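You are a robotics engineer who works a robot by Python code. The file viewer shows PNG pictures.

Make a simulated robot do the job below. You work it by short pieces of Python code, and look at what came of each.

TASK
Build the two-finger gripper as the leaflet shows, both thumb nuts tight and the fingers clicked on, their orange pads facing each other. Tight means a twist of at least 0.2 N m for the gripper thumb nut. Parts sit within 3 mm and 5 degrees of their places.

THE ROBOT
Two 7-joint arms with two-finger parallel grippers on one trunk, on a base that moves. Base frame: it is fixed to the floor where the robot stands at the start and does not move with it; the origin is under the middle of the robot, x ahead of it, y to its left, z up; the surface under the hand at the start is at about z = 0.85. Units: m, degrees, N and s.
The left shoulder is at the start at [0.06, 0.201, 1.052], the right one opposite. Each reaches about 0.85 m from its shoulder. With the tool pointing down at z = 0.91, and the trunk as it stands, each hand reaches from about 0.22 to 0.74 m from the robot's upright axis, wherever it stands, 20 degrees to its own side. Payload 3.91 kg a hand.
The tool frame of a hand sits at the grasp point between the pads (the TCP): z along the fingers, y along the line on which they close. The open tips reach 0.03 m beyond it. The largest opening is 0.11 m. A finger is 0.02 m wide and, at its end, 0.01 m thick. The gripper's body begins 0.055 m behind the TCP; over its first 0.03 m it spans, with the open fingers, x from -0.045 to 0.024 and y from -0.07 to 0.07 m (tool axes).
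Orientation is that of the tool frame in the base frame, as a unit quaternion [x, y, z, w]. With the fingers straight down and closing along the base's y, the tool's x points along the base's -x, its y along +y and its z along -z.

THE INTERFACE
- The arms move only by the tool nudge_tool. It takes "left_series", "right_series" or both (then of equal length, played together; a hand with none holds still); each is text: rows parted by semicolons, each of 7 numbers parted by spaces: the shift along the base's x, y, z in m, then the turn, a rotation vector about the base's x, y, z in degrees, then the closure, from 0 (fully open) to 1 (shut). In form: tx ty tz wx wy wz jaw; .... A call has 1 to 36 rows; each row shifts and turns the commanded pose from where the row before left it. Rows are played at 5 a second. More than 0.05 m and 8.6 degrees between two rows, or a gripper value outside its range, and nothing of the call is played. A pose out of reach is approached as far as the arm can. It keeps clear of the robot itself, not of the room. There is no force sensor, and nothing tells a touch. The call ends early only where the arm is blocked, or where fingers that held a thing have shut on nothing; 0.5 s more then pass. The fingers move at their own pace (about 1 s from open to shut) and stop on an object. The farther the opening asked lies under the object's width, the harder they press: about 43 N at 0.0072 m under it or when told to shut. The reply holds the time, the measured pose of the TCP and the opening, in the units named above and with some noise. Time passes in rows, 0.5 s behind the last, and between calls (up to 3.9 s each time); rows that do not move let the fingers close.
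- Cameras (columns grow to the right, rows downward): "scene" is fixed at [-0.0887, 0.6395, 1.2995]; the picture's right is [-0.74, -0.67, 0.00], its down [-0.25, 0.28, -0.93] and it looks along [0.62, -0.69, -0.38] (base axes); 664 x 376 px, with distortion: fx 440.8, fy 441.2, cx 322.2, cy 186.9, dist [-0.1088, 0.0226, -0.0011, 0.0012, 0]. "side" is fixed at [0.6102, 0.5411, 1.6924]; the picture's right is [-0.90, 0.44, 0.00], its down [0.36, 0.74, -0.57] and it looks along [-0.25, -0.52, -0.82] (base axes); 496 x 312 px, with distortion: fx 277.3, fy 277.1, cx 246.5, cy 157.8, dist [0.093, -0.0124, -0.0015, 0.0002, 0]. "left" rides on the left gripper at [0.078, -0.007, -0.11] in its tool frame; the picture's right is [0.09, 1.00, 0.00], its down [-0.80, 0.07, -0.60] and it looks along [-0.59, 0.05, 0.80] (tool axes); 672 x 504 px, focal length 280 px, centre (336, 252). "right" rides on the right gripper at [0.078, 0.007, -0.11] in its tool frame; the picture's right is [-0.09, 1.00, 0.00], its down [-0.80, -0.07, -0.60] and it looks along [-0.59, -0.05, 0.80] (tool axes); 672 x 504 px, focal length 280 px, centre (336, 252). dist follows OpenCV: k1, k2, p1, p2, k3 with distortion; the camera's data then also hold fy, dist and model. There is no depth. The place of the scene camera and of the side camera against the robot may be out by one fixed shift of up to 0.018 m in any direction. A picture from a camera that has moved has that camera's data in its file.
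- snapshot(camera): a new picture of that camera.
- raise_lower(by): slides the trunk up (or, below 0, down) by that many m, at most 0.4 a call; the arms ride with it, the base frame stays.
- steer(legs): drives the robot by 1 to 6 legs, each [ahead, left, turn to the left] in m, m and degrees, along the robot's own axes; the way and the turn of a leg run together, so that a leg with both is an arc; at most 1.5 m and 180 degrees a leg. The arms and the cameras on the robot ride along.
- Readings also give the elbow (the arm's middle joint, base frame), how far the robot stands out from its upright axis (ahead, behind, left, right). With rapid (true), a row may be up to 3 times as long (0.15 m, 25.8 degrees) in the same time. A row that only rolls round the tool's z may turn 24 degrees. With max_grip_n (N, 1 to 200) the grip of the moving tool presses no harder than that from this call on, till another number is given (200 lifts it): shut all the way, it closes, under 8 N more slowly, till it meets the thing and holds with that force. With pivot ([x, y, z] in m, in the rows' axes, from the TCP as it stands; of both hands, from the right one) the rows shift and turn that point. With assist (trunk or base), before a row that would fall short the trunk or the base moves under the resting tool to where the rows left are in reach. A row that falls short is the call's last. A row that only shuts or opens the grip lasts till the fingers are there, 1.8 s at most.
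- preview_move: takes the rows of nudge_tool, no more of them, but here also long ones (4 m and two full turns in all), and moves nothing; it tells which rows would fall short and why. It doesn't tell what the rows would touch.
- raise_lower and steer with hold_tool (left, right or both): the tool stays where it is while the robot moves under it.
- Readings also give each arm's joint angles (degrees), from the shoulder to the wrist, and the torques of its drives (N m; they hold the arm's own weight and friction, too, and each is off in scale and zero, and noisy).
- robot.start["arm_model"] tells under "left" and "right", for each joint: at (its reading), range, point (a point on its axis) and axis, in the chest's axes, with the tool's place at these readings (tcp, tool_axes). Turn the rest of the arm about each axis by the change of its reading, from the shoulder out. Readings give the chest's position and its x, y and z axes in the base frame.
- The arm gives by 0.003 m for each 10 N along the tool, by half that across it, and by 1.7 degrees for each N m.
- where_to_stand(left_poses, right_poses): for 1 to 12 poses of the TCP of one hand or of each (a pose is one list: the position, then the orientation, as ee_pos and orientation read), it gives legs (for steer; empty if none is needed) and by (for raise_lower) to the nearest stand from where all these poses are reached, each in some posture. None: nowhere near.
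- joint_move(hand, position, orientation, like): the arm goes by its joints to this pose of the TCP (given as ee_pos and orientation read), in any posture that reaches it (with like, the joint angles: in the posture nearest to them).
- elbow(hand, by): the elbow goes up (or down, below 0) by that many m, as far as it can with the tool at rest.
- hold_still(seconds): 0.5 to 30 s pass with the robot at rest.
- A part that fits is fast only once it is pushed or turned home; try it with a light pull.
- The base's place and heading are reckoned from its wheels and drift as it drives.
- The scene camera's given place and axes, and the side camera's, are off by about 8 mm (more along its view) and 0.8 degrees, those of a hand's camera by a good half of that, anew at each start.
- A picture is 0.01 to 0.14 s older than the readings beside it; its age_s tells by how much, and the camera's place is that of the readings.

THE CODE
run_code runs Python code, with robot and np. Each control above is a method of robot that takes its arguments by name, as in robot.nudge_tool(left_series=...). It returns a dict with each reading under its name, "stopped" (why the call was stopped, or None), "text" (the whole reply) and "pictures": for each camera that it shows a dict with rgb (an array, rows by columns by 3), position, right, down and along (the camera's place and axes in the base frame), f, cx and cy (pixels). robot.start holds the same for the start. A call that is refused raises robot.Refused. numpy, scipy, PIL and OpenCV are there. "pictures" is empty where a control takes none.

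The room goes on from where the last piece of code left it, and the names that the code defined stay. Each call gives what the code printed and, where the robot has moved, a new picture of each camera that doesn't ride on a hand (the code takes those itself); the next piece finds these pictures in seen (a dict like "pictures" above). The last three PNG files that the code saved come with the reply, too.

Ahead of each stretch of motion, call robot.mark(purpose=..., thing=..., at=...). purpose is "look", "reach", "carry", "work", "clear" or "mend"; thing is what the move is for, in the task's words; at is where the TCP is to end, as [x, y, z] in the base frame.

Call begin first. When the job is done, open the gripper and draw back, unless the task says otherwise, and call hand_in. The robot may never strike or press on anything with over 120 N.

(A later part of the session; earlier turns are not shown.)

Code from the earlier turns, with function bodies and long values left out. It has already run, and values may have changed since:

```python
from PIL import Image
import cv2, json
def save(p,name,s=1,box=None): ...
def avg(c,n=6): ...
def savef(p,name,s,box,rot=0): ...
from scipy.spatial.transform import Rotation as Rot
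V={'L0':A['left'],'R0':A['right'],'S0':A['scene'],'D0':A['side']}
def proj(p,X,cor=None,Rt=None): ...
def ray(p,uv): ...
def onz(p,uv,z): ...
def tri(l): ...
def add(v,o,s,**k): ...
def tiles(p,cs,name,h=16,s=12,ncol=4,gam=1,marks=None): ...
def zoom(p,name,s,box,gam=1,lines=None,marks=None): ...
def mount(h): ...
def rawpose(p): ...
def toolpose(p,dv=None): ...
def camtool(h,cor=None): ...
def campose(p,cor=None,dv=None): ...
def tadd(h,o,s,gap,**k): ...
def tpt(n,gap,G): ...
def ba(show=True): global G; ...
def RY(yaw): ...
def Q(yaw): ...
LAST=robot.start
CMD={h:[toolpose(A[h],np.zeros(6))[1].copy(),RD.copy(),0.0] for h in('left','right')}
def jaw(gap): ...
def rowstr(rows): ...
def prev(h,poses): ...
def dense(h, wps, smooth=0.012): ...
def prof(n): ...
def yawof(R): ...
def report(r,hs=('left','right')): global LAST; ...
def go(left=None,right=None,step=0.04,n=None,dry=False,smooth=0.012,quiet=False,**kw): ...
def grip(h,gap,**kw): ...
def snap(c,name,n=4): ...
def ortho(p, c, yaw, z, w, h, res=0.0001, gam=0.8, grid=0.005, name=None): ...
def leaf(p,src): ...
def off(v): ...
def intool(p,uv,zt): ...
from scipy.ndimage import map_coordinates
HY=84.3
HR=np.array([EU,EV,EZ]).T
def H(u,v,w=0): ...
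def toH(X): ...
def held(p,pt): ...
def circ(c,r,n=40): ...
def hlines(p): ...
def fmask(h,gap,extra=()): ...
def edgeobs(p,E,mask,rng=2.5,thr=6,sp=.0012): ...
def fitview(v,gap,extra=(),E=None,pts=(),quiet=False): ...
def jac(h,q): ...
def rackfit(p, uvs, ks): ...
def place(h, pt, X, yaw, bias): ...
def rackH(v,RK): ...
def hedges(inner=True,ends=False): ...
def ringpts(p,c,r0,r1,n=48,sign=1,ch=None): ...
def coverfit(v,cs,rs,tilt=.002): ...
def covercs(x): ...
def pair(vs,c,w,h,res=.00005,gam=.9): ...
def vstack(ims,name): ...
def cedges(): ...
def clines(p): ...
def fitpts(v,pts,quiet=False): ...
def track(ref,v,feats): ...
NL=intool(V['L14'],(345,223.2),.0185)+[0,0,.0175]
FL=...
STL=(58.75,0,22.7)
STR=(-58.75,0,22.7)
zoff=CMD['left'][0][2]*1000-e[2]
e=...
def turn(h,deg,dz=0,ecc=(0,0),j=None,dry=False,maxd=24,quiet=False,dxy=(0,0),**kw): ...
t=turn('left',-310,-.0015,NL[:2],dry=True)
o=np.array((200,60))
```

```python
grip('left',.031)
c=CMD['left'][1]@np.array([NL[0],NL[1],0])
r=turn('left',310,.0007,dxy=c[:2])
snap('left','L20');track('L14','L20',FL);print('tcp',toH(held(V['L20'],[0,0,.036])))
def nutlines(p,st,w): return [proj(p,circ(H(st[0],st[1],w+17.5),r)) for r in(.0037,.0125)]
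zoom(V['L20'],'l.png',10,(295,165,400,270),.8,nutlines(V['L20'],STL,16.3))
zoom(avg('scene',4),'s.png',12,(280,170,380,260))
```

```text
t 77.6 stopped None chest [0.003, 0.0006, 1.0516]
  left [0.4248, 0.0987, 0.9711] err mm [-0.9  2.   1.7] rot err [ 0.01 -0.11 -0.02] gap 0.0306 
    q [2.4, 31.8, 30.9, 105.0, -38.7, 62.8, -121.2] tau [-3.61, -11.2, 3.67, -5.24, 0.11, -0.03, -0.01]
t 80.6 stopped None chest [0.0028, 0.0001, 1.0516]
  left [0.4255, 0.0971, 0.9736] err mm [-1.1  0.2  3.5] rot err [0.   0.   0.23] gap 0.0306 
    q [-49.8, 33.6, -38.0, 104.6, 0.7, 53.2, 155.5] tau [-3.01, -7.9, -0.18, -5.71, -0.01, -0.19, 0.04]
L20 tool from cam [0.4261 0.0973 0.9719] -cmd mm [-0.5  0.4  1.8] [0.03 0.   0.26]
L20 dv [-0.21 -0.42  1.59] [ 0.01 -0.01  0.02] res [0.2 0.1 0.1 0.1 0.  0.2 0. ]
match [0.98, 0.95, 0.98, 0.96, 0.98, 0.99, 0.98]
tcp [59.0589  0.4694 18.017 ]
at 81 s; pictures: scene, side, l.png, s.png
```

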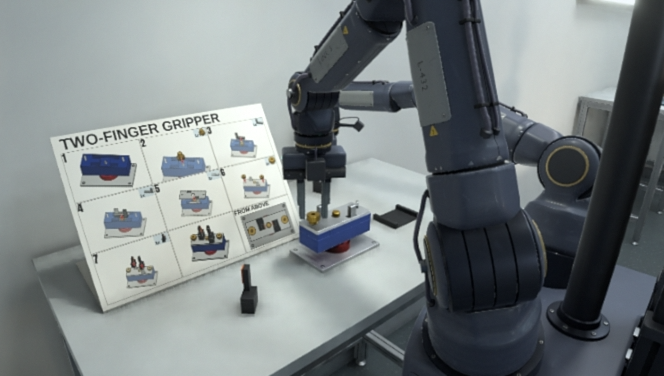

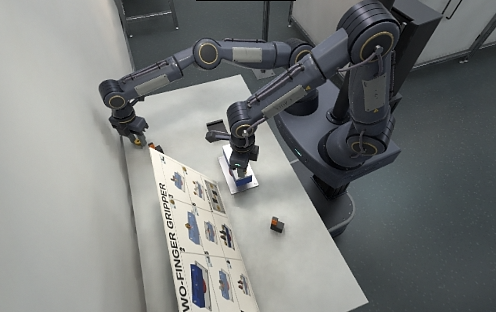

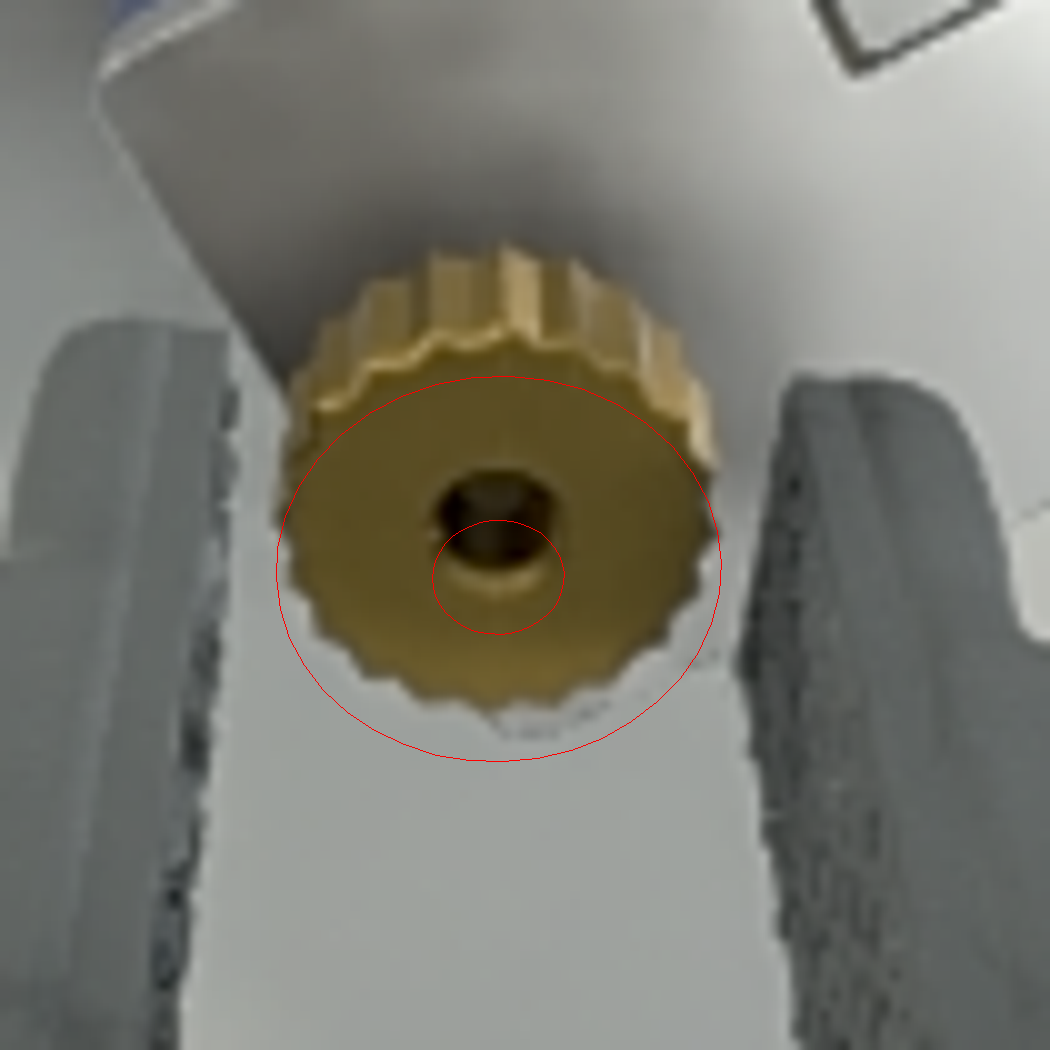

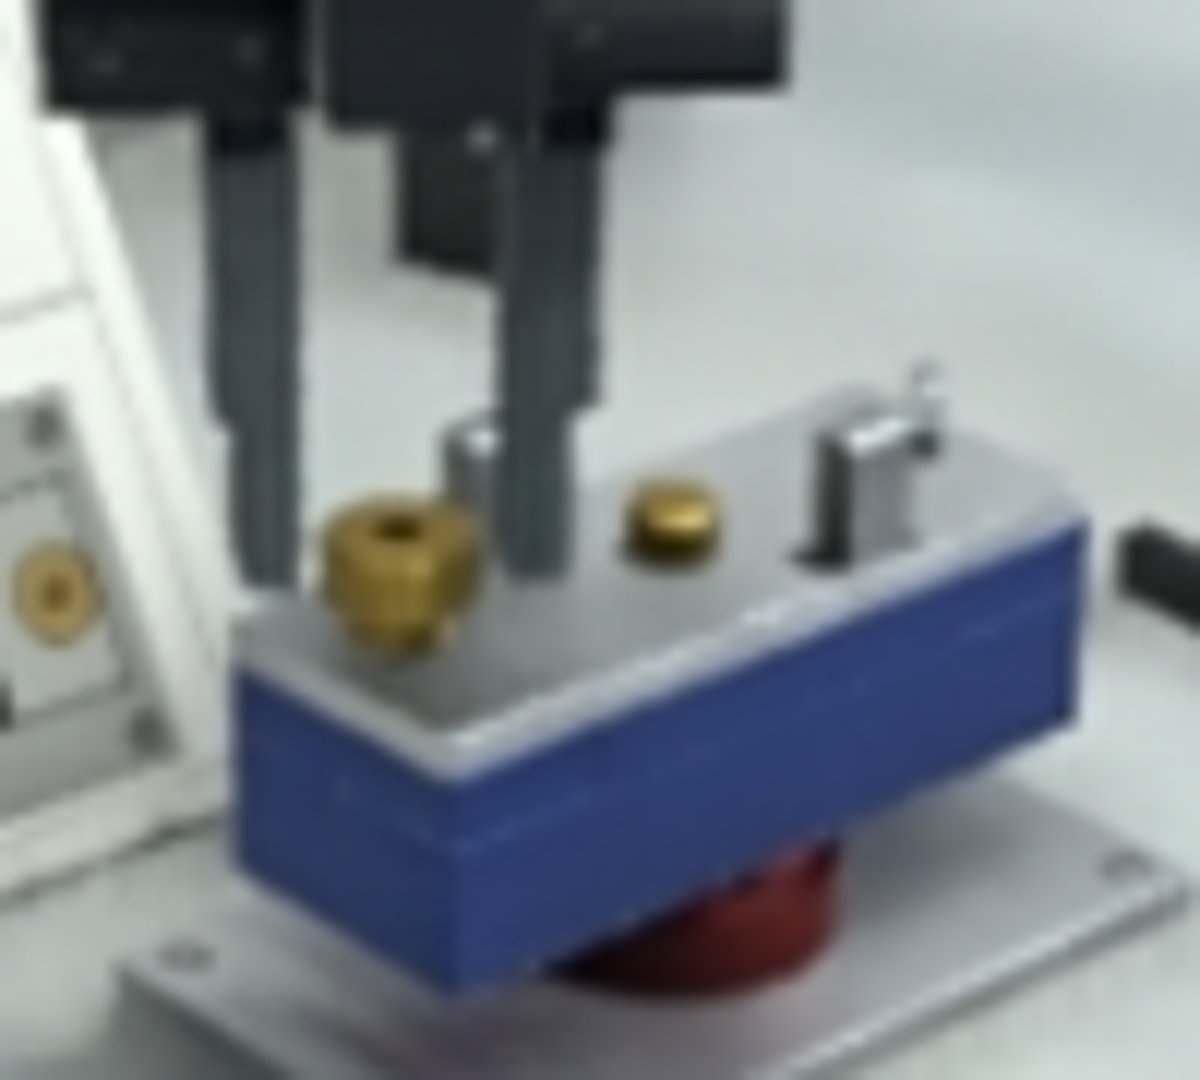

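```python
def nutw(v,st,uv):
    ws=np.arange(0,25,.05);U=proj(V[v],np.array([H(st[0],st[1],w+17.5) for w in ws]));d=np.linalg.norm(U-uv,axis=1);print('nut bottom w',ws[d.argmin()].round(2),'res',d.min().round(2));return ws[d.argmin()]
w=nutw('L20',STL,np.array((295,165))+np.array((496,529))/10)
e=toH(held(V['L20'],[0,0,.036]))
go(left=[(CMD['left'][0]+HR@(np.array([STL[0],STL[1],w])-e)/1000,None,None)],n=2,quiet=True)
grip('left',0,max_grip_n=30)
snap('left','L21');track('L14','L21',FL);print('tcp',toH(held(V['L21'],[0,0,.036])))
zoom(V['L21'],'l.png',10,(295,165,400,270),.8,nutlines(V['L21'],STL,w))
turn('left',-360,-.002,dry=True)
```

```text
nut bottom w 10.75 res 0.04
t 82.5 stopped None chest [0.0028, 0.0002, 1.0516]
  left [0.4268, 0.0963, 0.9658] err mm [-0.3 -0.2  3. ] rot err [ 0.22 -0.08 -0.24] gap 0.025 
    q [-49.1, 34.7, -37.5, 104.8, 1.1, 52.1, 154.9] tau [-2.95, -9.13, -0.36, -6.25, -0.06, -0.2, -0.01]
L21 tool from cam [0.4266 0.0967 0.9657] -cmd mm [-0.4  0.2  2.9] [ 0.15  0.05 -0.13]
L21 dv [ 0.31 -0.66  0.02] [ 0.   -0.    0.03] res [0.3 0.1 0.1 0.1 0.4 0.1 0.1]
match [0.97, 0.92, 0.98, 0.94, 0.98, 0.99, 0.95]
tcp [58.3736 -0.6127 10.1948]
every row is in reach
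at 83 s; pictures: scene, side, l.png
```

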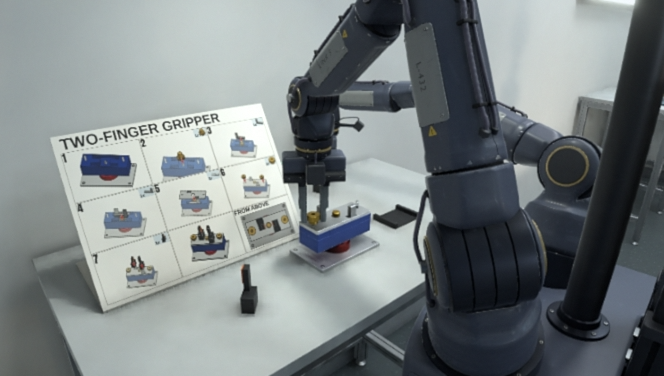

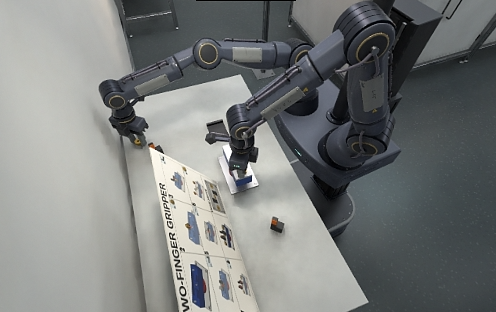

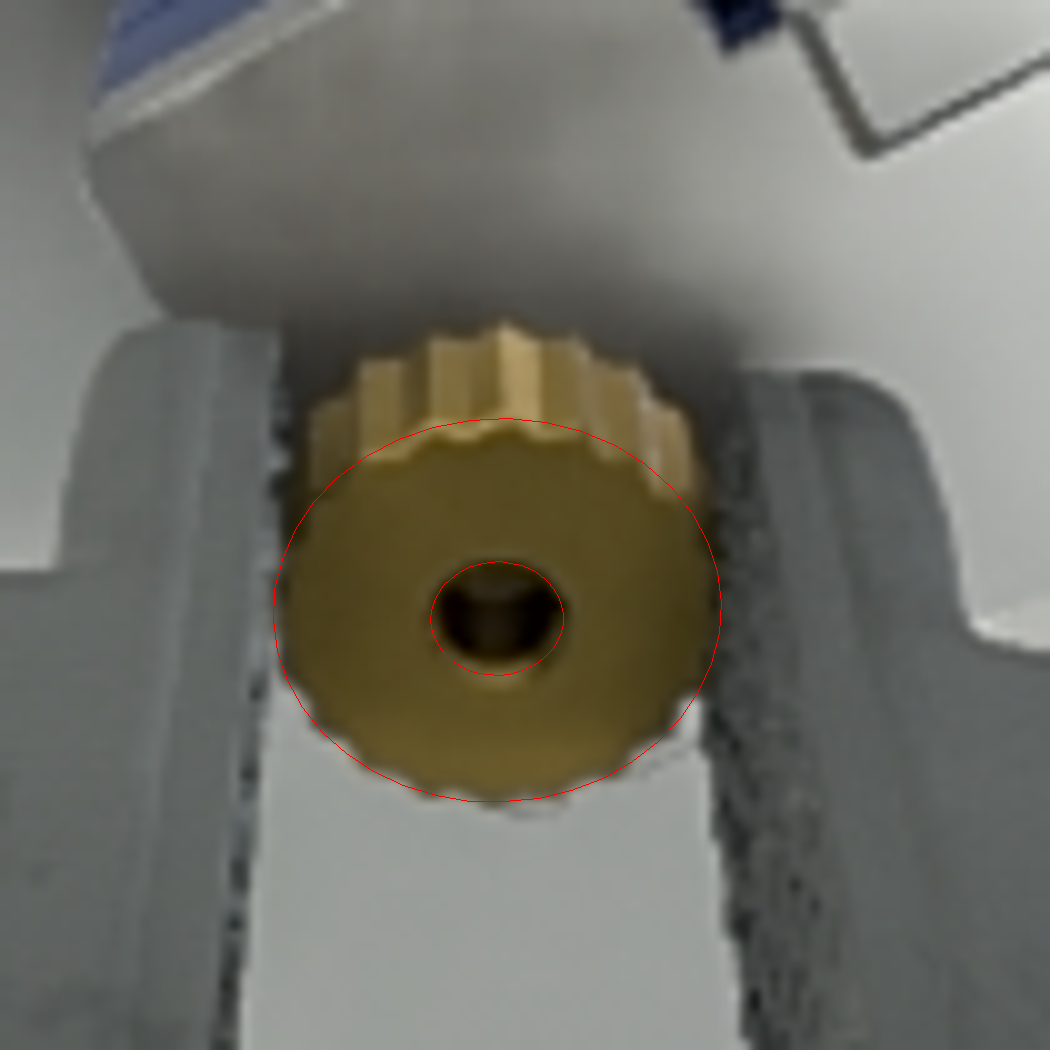

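```python
r=turn('left',-360,-.0018,(-.0006,0),dxy=(HR@np.array([.2,.1,0])/1000)[:2])
snap('left','L22');track('L14','L22',FL);print('tcp',toH(held(V['L22'],[0,0,.036])))
def nutuv(v,uv0):
    p=V[v];U=ringpts(p,uv0,3.5,8.5,32);U=U[U[:,1]<uv0[1]+1.5];return U
def nutw2(v,st,w0,ref='L21',wref=10.75,stref=None):
    stref=st if stref is None else stref
    a=np.array(ortho(V[ref],H(*stref),HY,H(0,0,wref+17.5)[2],.012,.012,.0002,1,0)).astype(np.float32);ws=np.arange(w0-3,w0+3,.1);q=[]
    for w in ws:
        b=np.array(ortho(V[v],H(*st),HY,H(0,0,w+17.5)[2],.012,.012,.0002,1,0)).astype(np.float32);q.append(cv2.matchTemplate(b,a,cv2.TM_CCOEFF_NORMED)[0,0])
    print('nut w',ws[np.argmax(q)].round(2),max(q));return ws[np.argmax(q)]
w=nutw2('L22',STL,9)
zoom(V['L22'],'l.png',10,(295,165,400,270),.8,nutlines(V['L22'],STL,w))
```

```text
t 86.0 stopped None chest [0.0031, 0.0002, 1.0513]
  left [0.4283, 0.0952, 0.9644] err mm [ 1.3 -1.5  3.4] rot err [-0.23 -0.28 -0.71] gap 0.025 
    q [10.3, 35.9, 41.9, 105.2, -45.6, 65.8, -166.4] tau [-2.58, -12.06, 3.43, -4.0, -0.3, 0.77, -0.01]
L22 tool from cam [0.4267 0.0977 0.9651] -cmd mm [-0.3  1.   4.1] [-0.09 -0.08 -0.56]
L22 dv [ 0.31 -1.6  -0.35] [-0.    0.01  0.09] res [0.2 0.1 0.1 0.3 0.2 0.3 0. ]
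match [0.97, 0.97, 0.98, 0.92, 0.99, 0.99, 0.97]
tcp [58.2883 -0.7743  9.2898]
nut w 9.4 0.9390219
at 86 s; pictures: scene, side, l.png
```

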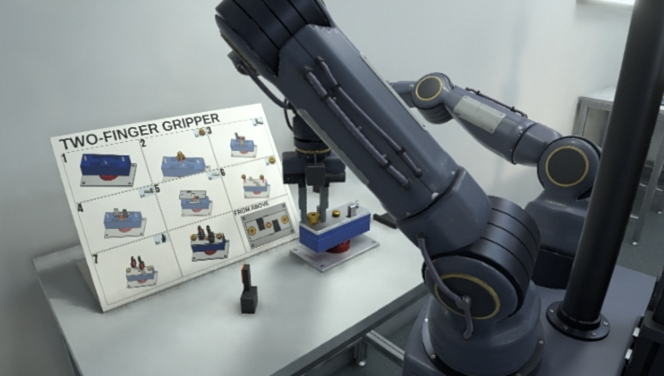

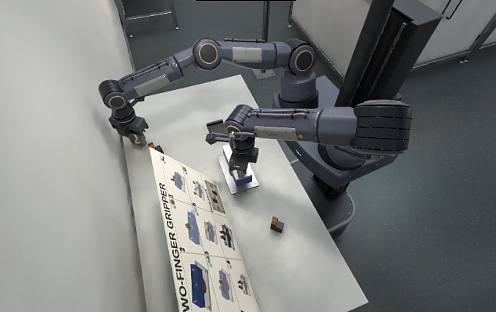

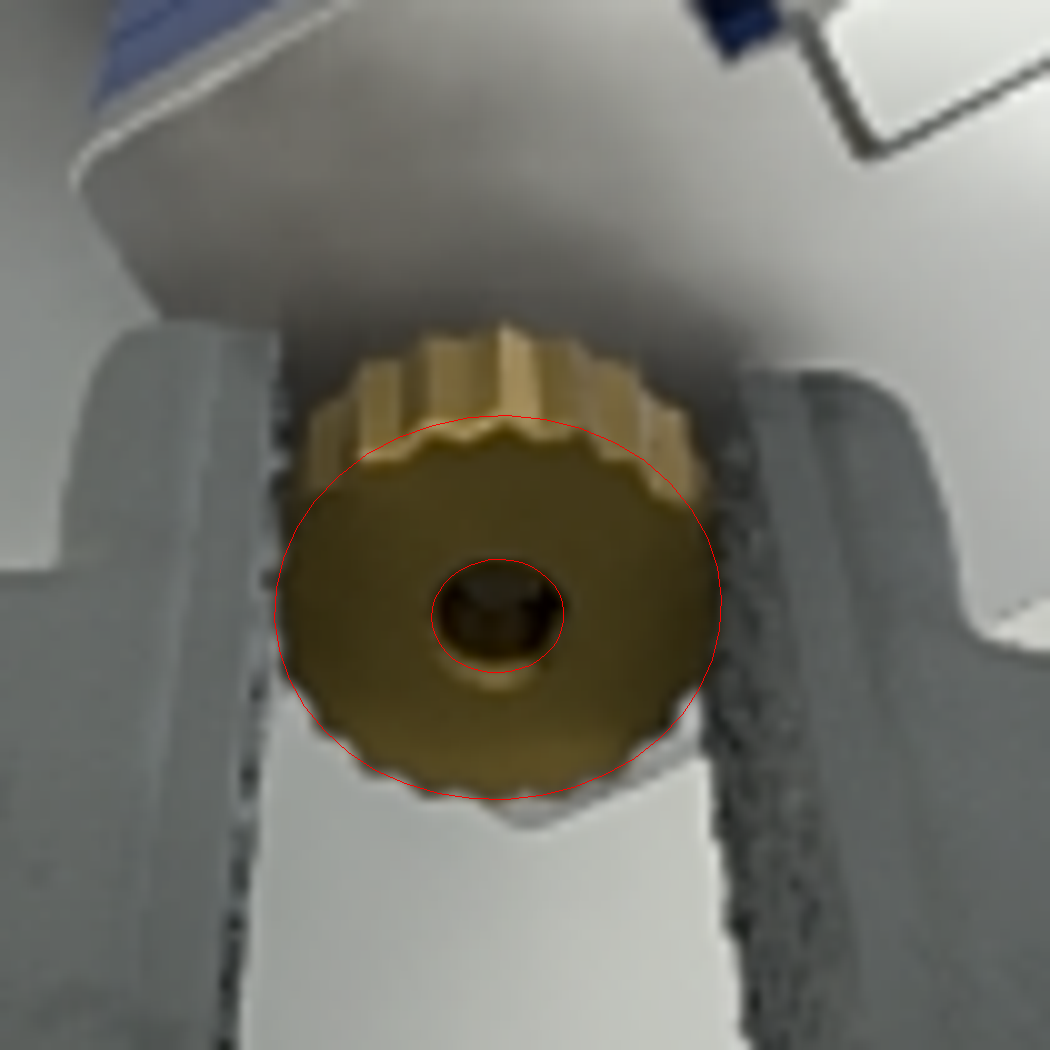

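```python
CL=CMD['left'][0][:2]+(HR@np.array([.2,.45,0])/1000)[:2]
for k in range(2):
    grip('left',.031)
    turn('left',360,.0005 if k==0 else 0,dxy=CL-CMD['left'][0][:2],quiet=True)
    grip('left',0,max_grip_n=22)
    snap('left','L23');track('L14','L23',FL);print('tcp',toH(held(V['L23'],[0,0,.036])));w=nutw2('L23',STL,w)
    r=turn('left',-360,-.0011)
    snap('left','L24');track('L14','L24',FL);print('tcp',toH(held(V['L24'],[0,0,.036])));w=nutw2('L24',STL,w)
    if abs(r['left_joint torques'][6])>.12 or r['stopped']: break
zoom(V['L24'],'l.png',10,(295,165,400,270),.8,nutlines(V['L24'],STL,w))
zoom(avg('scene',4),'s.png',12,(280,170,380,260))
```

```text
t 86.9 stopped None chest [0.0031, 0.0006, 1.0512]
  left [0.4267, 0.0966, 0.964] err mm [-0.3 -0.1  3. ] rot err [-0.11  0.04 -0.35] gap 0.0307 
    q [10.2, 36.0, 41.7, 105.0, -45.5, 66.1, -166.2] tau [-4.38, -10.82, 4.02, -5.13, 0.16, 0.01, 0.08]
t 91.3 stopped None chest [0.0028, 0.0002, 1.0519]
  left [0.4257, 0.0964, 0.9632] err mm [-0.9 -0.6  1.7] rot err [-0.03  0.25  0.01] gap 0.0251 
    q [-48.1, 34.5, -36.4, 104.9, 0.5, 51.9, 155.6] tau [-2.8, -8.57, -0.24, -6.5, -0.08, -0.18, -0.02]
L23 tool from cam [0.4261 0.0984 0.964 ] -cmd mm [-0.4  1.4  2.5] [ 0.06  0.46 -0.01]
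L23 dv [ 0.33 -1.75  0.05] [ 0.02 -0.01  0.09] res [0.3 0.3 0.2 0.1 0.3 0.3 0.1]
match [0.97, 0.92, 0.98, 0.95, 0.98, 0.99, 0.95]
tcp [58.8458  0.158   8.5174]
nut w 9.6 0.96420413
t 94.8 stopped None chest [0.0031, 0.0002, 1.052]
  left [0.4268, 0.096, 0.9626] err mm [ 0.2 -1.   2.2] rot err [-0.11  0.04 -0.39] gap 0.0249 
    q [10.2, 36.0, 41.4, 105.3, -45.6, 65.5, -166.3] tau [-2.34, -11.6, 3.39, -4.28, -0.31, 0.55, -0.05]
L24 tool from cam [0.4259 0.0984 0.9619] -cmd mm [-0.7  1.4  1.5] [-0.07  0.08 -0.41]
L24 dv [ 0.35 -1.72  0.93] [0.   0.01 0.11] res [0.2 0.2 0.2 0.2 0.2 0.2 0.1]
match [0.97, 0.96, 0.97, 0.91, 0.99, 0.99, 0.96]
tcp [58.7564  0.167   7.3629]
nut w 8.2 0.851028
t 96.1 stopped None chest [0.003, 0.0006, 1.0519]
  left [0.425, 0.097, 0.9616] err mm [-1.6  0.   1.2] rot err [-0.18  0.19 -0.35] gap 0.0355 
    q [10.1, 36.1, 41.2, 105.3, -45.5, 65.5, -166.3] tau [-3.94, -11.24, 4.09, -4.48, 0.03, -0.18, 0.05]
t 100.5 stopped None chest [0.0029, 0.0002, 1.0516]
  left [0.4248, 0.0963, 0.9617] err mm [-1.8 -0.7  1.3] rot err [ 0.04  0.11 -0.13] gap 0.0252 
    q [-49.0, 34.9, -37.7, 105.2, 1.6, 51.5, 154.5] tau [-2.74, -8.56, -0.2, -6.35, -0.11, -0.19, -0.01]
L23 tool from cam [0.4254 0.0972 0.9613] -cmd mm [-1.1  0.2  0.9] [ 0.04  0.27 -0.06]
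L23 dv [ 0.79 -0.51  1.09] [ 0.   -0.01  0.03] res [0.2 0.4 0.1 0.1 0.1 0.2 0. ]
match [0.97, 0.92, 0.97, 0.95, 0.99, 0.99, 0.96]
tcp [58.8698  0.267   6.9218]
nut w 8.4 0.9730801
t 103.9 stopped None chest [0.0029, 0.0004, 1.0514]
  left [0.4253, 0.0973, 0.9602] err mm [-1.3  0.3  0.9] rot err [-0.04 -0.11 -0.24] gap 0.025 
    q [10.1, 36.1, 41.4, 105.4, -45.9, 65.4, -165.9] tau [-2.9, -10.67, 3.77, -4.87, -0.23, 0.16, -0.01]
L24 tool from cam [0.4269 0.0979 0.9591] -cmd mm [ 0.3  0.9 -0.2] [-0.05 -0.03 -0.15]
L24 dv [-0.77 -1.2   2.32] [-0.    0.    0.02] res [0.2 0.1 0.1 0.1 0.1 0.2 0.1]
match [0.97, 0.97, 0.97, 0.93, 0.99, 0.99, 0.97]
tcp [58.8475  0.1926  5.9372]
nut w 7.3 0.8827447
at 104 s; pictures: scene, side, l.png, s.png
```

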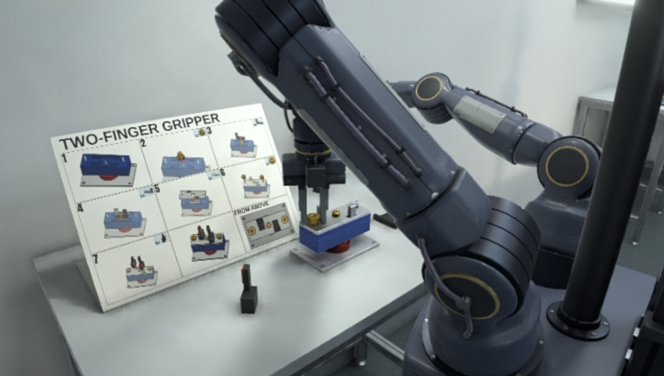

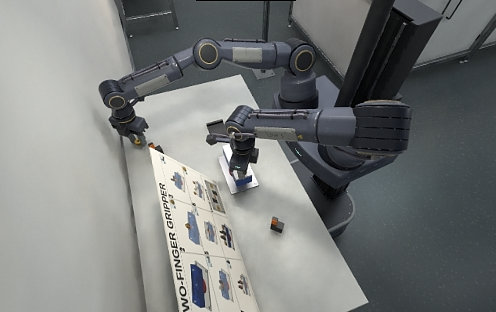

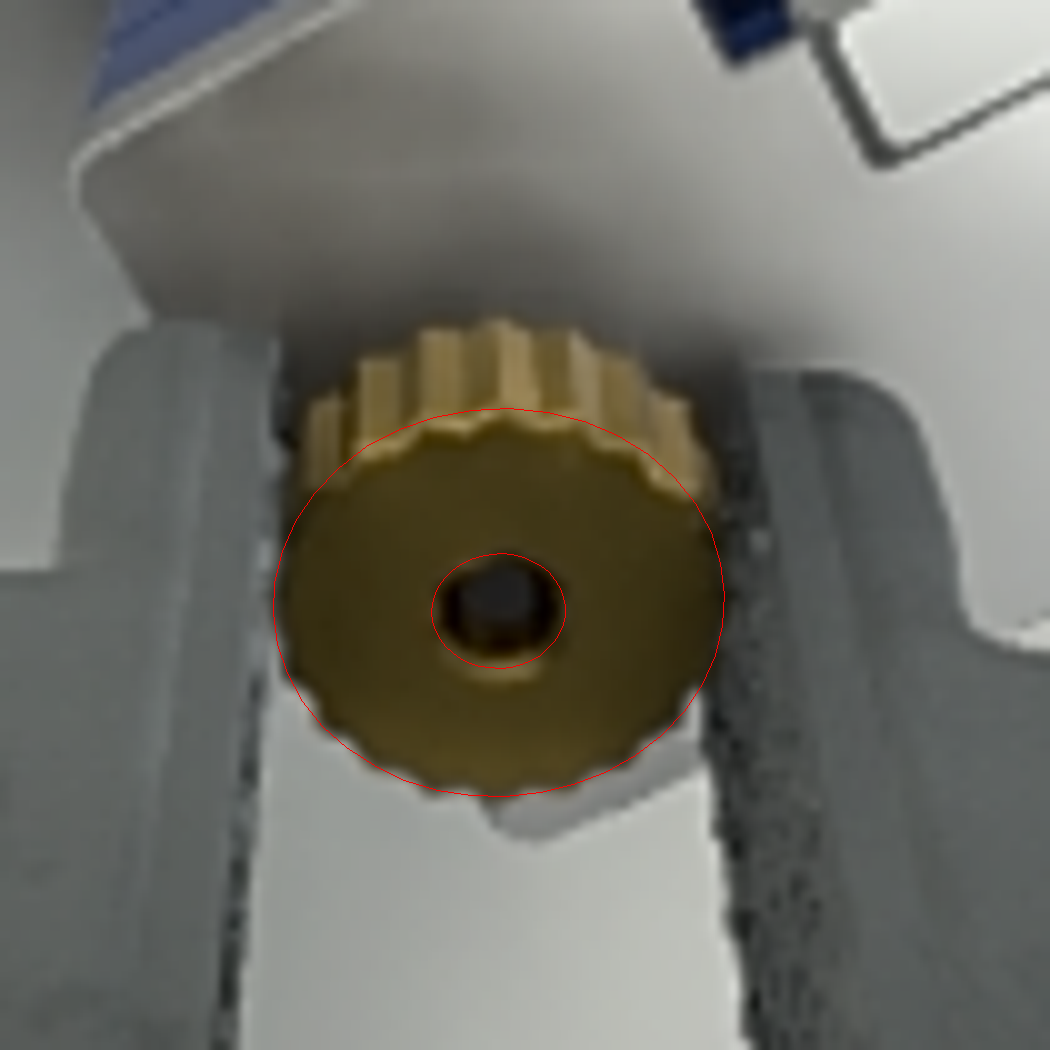

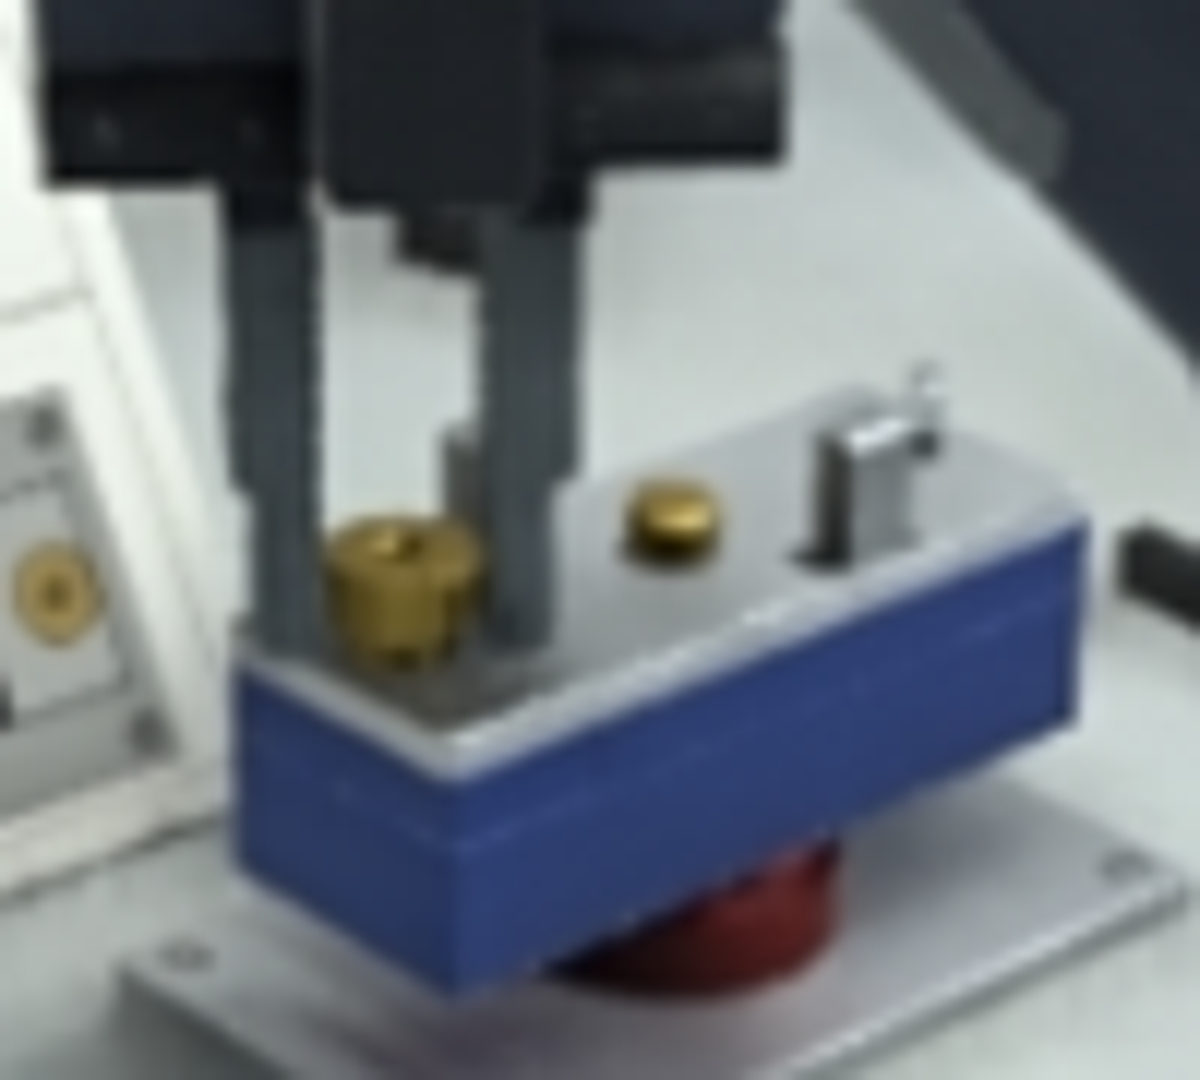

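```python
def status(r,h):
    R=Rot.from_quat(r[h+'_orientation']).as_matrix()
    return r[h+'_joint torques'][6],round(float(Rot.from_matrix(R@CMD[h][1].T).as_rotvec(degrees=True)[2]),2),r[h+'_finger_gap']
grip('left',.031)
turn('left',360,.0003,quiet=True)
grip('left',0,max_grip_n=22)
TL=0
for k in range(5):
    r=turn('left',-72,-.0002,quiet=True);TL+=72;s=status(r,'left');print(TL,s)
    if abs(s[0])>.12 or r['stopped']: break
snap('left','L25');zoom(V['L25'],'l.png',10,(295,165,400,270),.8)
```

```text
t 105.2 stopped None chest [0.0031, 0.0006, 1.0514]
  left [0.4256, 0.0967, 0.9599] err mm [-1.  -0.3  0.6] rot err [ 0.04  0.11 -0.35] gap 0.0308 
    q [10.1, 36.4, 41.3, 105.3, -45.9, 65.5, -166.0] tau [-4.05, -11.31, 4.35, -4.7, 0.08, -0.06, 0.03]
t 109.6 stopped None chest [0.0028, -0.0, 1.0513]
  left [0.4266, 0.0976, 0.9601] err mm [0.  0.6 0.5] rot err [-0.04 -0.11 -0.24] gap 0.0248 
    q [-47.9, 34.5, -36.1, 105.5, 0.3, 50.9, 155.5] tau [-2.44, -8.57, -0.4, -6.25, -0.08, -0.12, 0.03]
72 (0.01, -0.43, 0.0248)
144 (0.0, -0.59, 0.0248)
216 (-0.03, -0.35, 0.0248)
288 (0.0, -0.42, 0.0252)
360 (-0.06, -0.35, 0.0251)
L25 tool from cam [0.4261 0.0974 0.9576] -cmd mm [-0.4  0.5 -1.1] [-0.1   0.12 -0.35]
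at 115 s; pictures: scene, side, l.png
```

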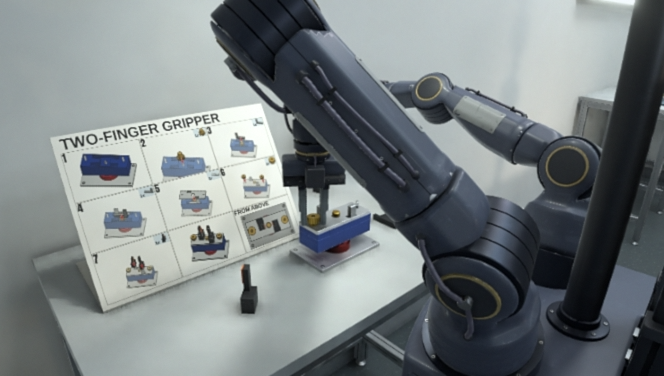

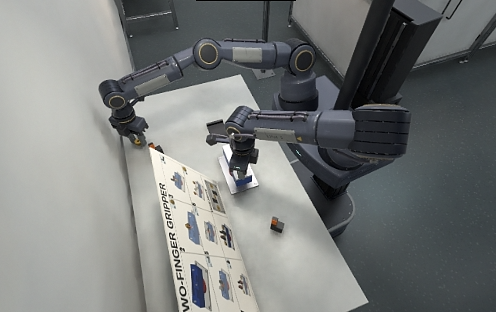

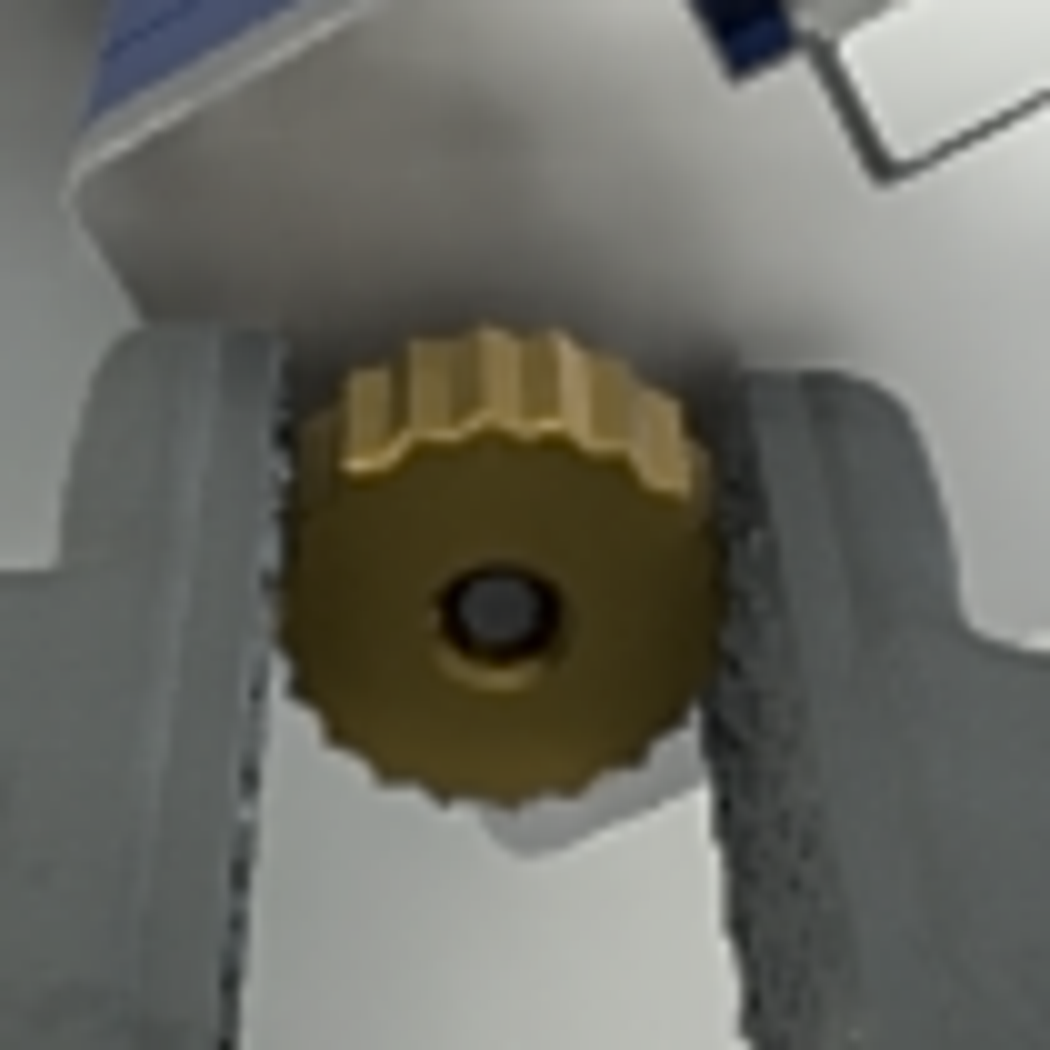

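```python
track('L14','L25',FL);print('tcp',toH(held(V['L25'],[0,0,.036])))
def rimw(v,st,w0):
    # far rim of the nut against the light background
    p=V[v];g=p['rgb'][...,2]/(p['rgb'].sum(2)+1);cam=campose(p)[1];d=H(*st)-cam;a0=np.arctan2(d[1],d[0]);rs=[]
    for a in a0+np.radians(np.arange(-36,36,2)):
        r=np.arange(.009,.016,.0001);U=proj(p,H(st[0],st[1],w0+17.5)+np.c_[r*np.cos(a),r*np.sin(a),0*r])
        x=map_coordinates(p['rgb'][...,2],[U[:,1]-.5,U[:,0]-.5],order=1);m=(x[:8].mean()+x[-8:].mean())/2;rs.append(r[np.argmax(x>m)])
    return w0+(np.mean(rs)-.0123)*1000*abs(d[2])/np.hypot(*d[:2])/.93
for v,w0 in(('L20',10.7),('L21',10.7),('L22',9.6),('L23',8.4),('L24',7.4),('L25',6.4)): print(v,rimw(v,STL,w0))
vstack([pair(['L21','L23','L24','L25'],(58.75,0,24),.032,.032,.00008,.6)],'l.png')
zoom(avg('scene',6),'s.png',24,(295,200,335,240),.8)
print(r['text'])
```

```text
L25 dv [ 0.16 -0.82  2.4 ] [-0.01  0.02  0.03] res [0.2 0.1 0.2 0.2 0.3 0.2 0.1]
match [0.96, 0.96, 0.97, 0.9, 0.99, 0.99, 0.96]
tcp [58.7324  0.1035  4.4607]
L20 11.070585928215877
L21 11.190481419541445
L22 10.490981000293402
L23 9.011930135189804
L24 7.959706153517387
L25 6.915616114663992
time_s: 115.0
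left_ee_pos: [0.4264, 0.0967, 0.959]
left_orientation: [0.939, -0.345, -0.001, 0.001]
left_finger_gap: 0.0251
left_joint angles: [11.3, 37.0, 43.0, 105.3, -46.8, 66.1, -165.5]
left_joint torques: [-3.74, -12.51, 3.96, -5.88, -0.47, 0.19, -0.06]
left_elbow: [0.2603, 0.3306, 1.2928]
right_ee_pos: [0.6977, -0.2386, 0.8864]
right_orientation: [-0.379, 0.925, 0.002, 0.001]
right_finger_gap: 0.0344
right_joint angles: [5.2, 74.8, 17.4, 23.0, -36.8, 84.1, -40.8]
right_joint torques: [-7.12, -20.72, 0.68, -5.53, -0.01, 0.02, -0.05]
right_elbow: [0.382, -0.2604, 1.1259]
left joints allow a turn about the tool's z of: [20.0, -360.0]
trunk travel left (down, up): [-0.496, 0.094]
robot x, y, heading: [0.0015, 0.0013, 0.1]
stands out: [0.754, 0.287, 0.408, 0.33]
chest position: [0.003, 0.0003, 1.0512]
chest axes: [[1.0, 0.0, -0.0026], [0.0, 1.0, 0.0003], [0.0026, -0.0003, 1.0]]
at 115 s; pictures: l.png, s.png
```

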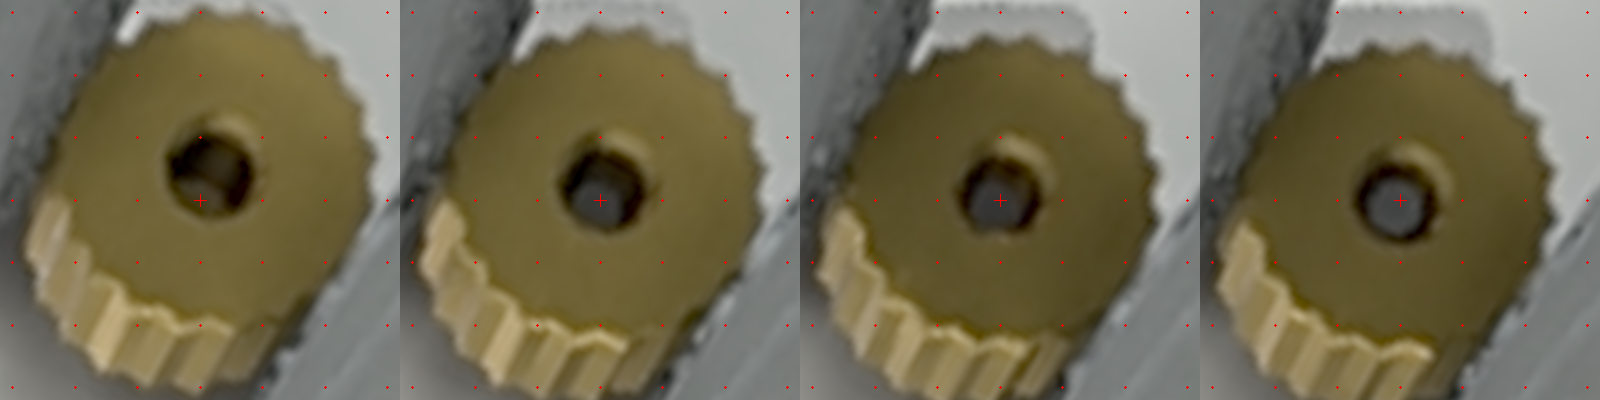

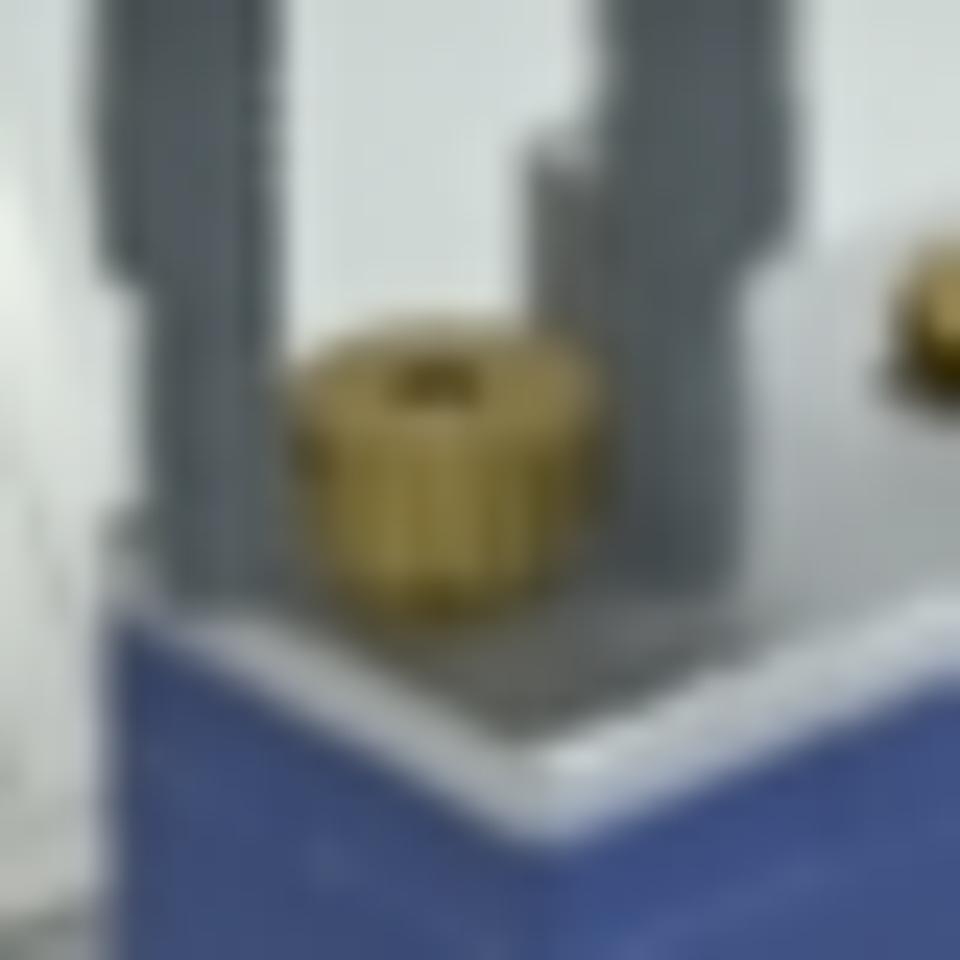

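```python
r=turn('left',-7,0);print(status(r,'left'))
snap('left','L26')
def side(vs,box,s,name,gam=.7):
    ims=[Image.fromarray((255*(np.clip(V[v]['rgb'],0,255)/255)**gam).astype(np.uint8)).crop(box).resize(((box[2]-box[0])*s,(box[3]-box[1])*s),Image.BICUBIC) for v in vs];vstack(ims,name)
side(['L25','L26'],(305,190,385,250),11,'l.png')
```

```text
t 116.0 stopped None chest [0.0031, 0.0003, 1.0512]
  left [0.4265, 0.0965, 0.959] err mm [-0.1 -0.5  0.4] rot err [-0.2  -0.16 -0.54] gap 0.0243 
    q [12.1, 37.3, 44.2, 105.5, -47.7, 66.4, -171.9] tau [-2.99, -11.93, 3.28, -4.43, -0.33, 0.55, 0.05]
(0.05, -0.54, 0.0243)
L26 tool from cam [0.4263 0.098  0.9593] -cmd mm [-0.3  1.   0.7] [-0.03 -0.07 -0.45]
at 116 s; pictures: scene, side, l.png
```

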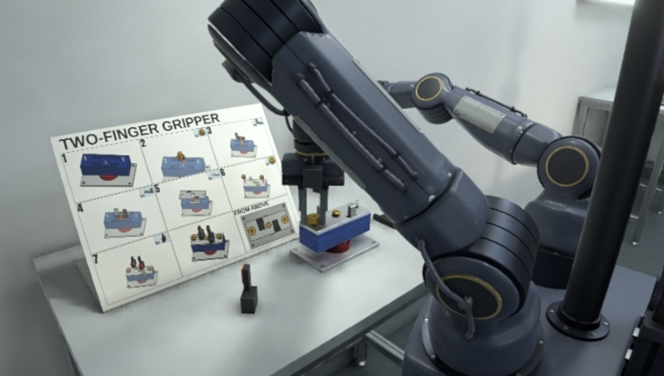

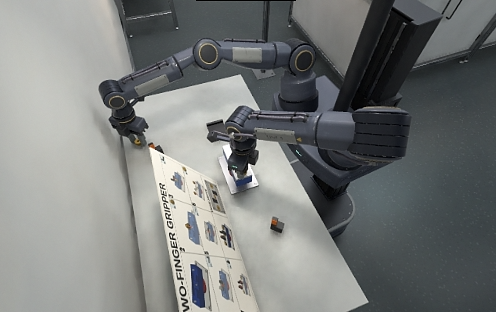

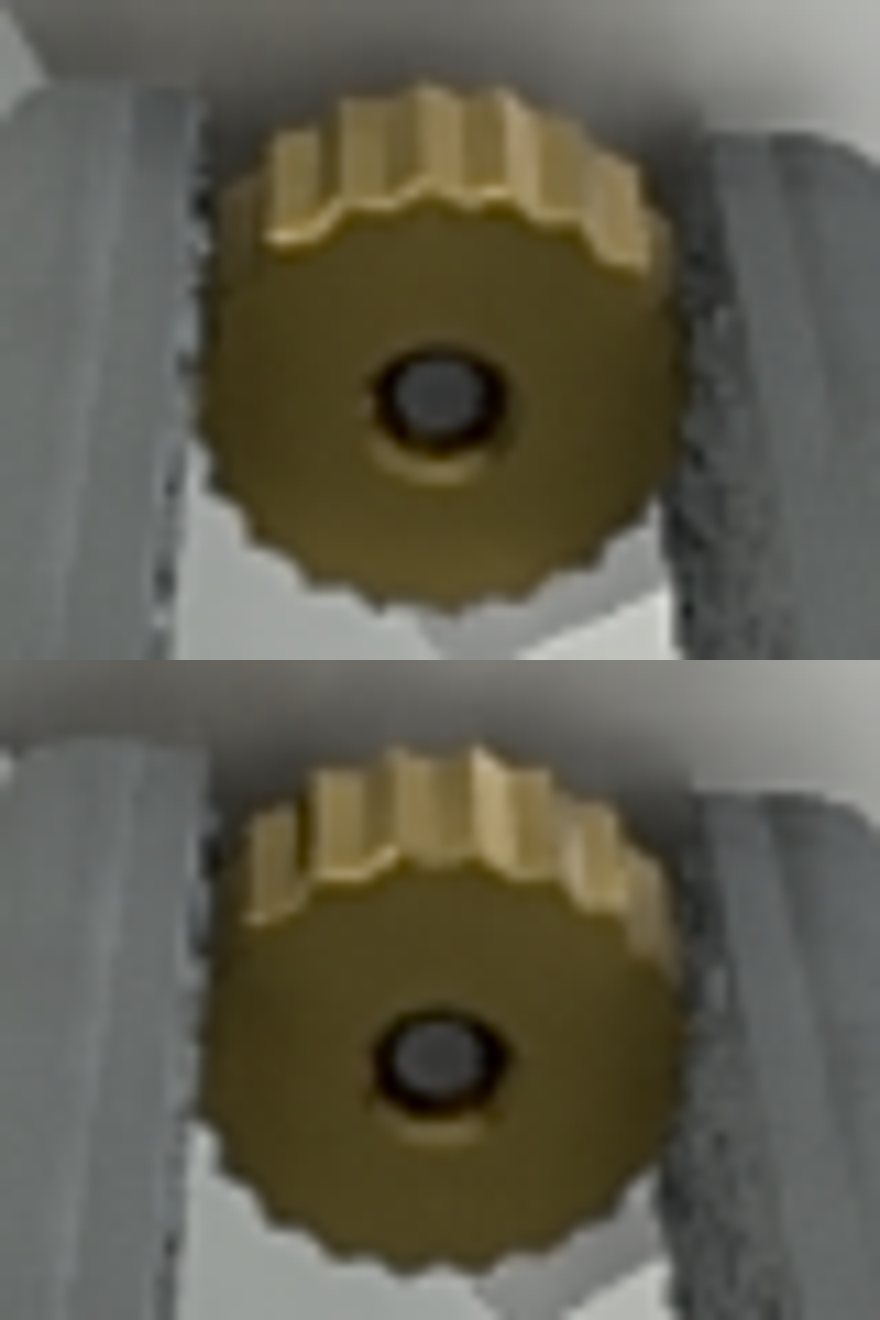

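```python
grip('left',.031)
turn('left',90,0,quiet=True)
r=grip('left',0,max_grip_n=38);print(status(r,'left'))
snap('left','L27')
for k in range(3):
    r=turn('left',-3,0,quiet=True);s=status(r,'left');print(s)
    if abs(s[0])>.33: break
snap('left','L28');side(['L27','L28'],(305,190,385,250),11,'l.png')
```

```text
t 117.1 stopped None chest [0.003, 0.0007, 1.0512]
  left [0.4264, 0.0971, 0.9582] err mm [-0.2  0.1 -0.4] rot err [-0.2  -0.16 -0.13] gap 0.0312 
    q [12.1, 37.2, 44.1, 105.5, -47.6, 66.4, -171.7] tau [-4.45, -10.99, 4.34, -4.88, 0.13, 0.0, 0.09]
t 120.1 stopped None chest [0.0033, 0.0005, 1.0512]
  left [0.4248, 0.0962, 0.9594] err mm [-1.8 -0.8  0.8] rot err [-0.3   0.13 -0.29] gap 0.0247 
    q [-0.9, 32.2, 25.8, 105.4, -37.1, 59.9, -89.9] tau [-4.1, -11.87, 3.73, -4.38, 0.24, 0.23, 0.07]
(0.07, -0.29, 0.0247)
L27 tool from cam [0.4259 0.0965 0.9576] -cmd mm [-0.6 -0.5 -1. ] [-0.27  0.04 -0.19]
(-0.07, 0.24, 0.0247)
(-0.1, 0.09, 0.0247)
(-0.02, 0.3, 0.0247)
L28 tool from cam [0.4271 0.0959 0.9579] -cmd mm [ 0.5 -1.1 -0.7] [-0.22  0.15  0.31]
at 122 s; pictures: scene, side, l.png
```

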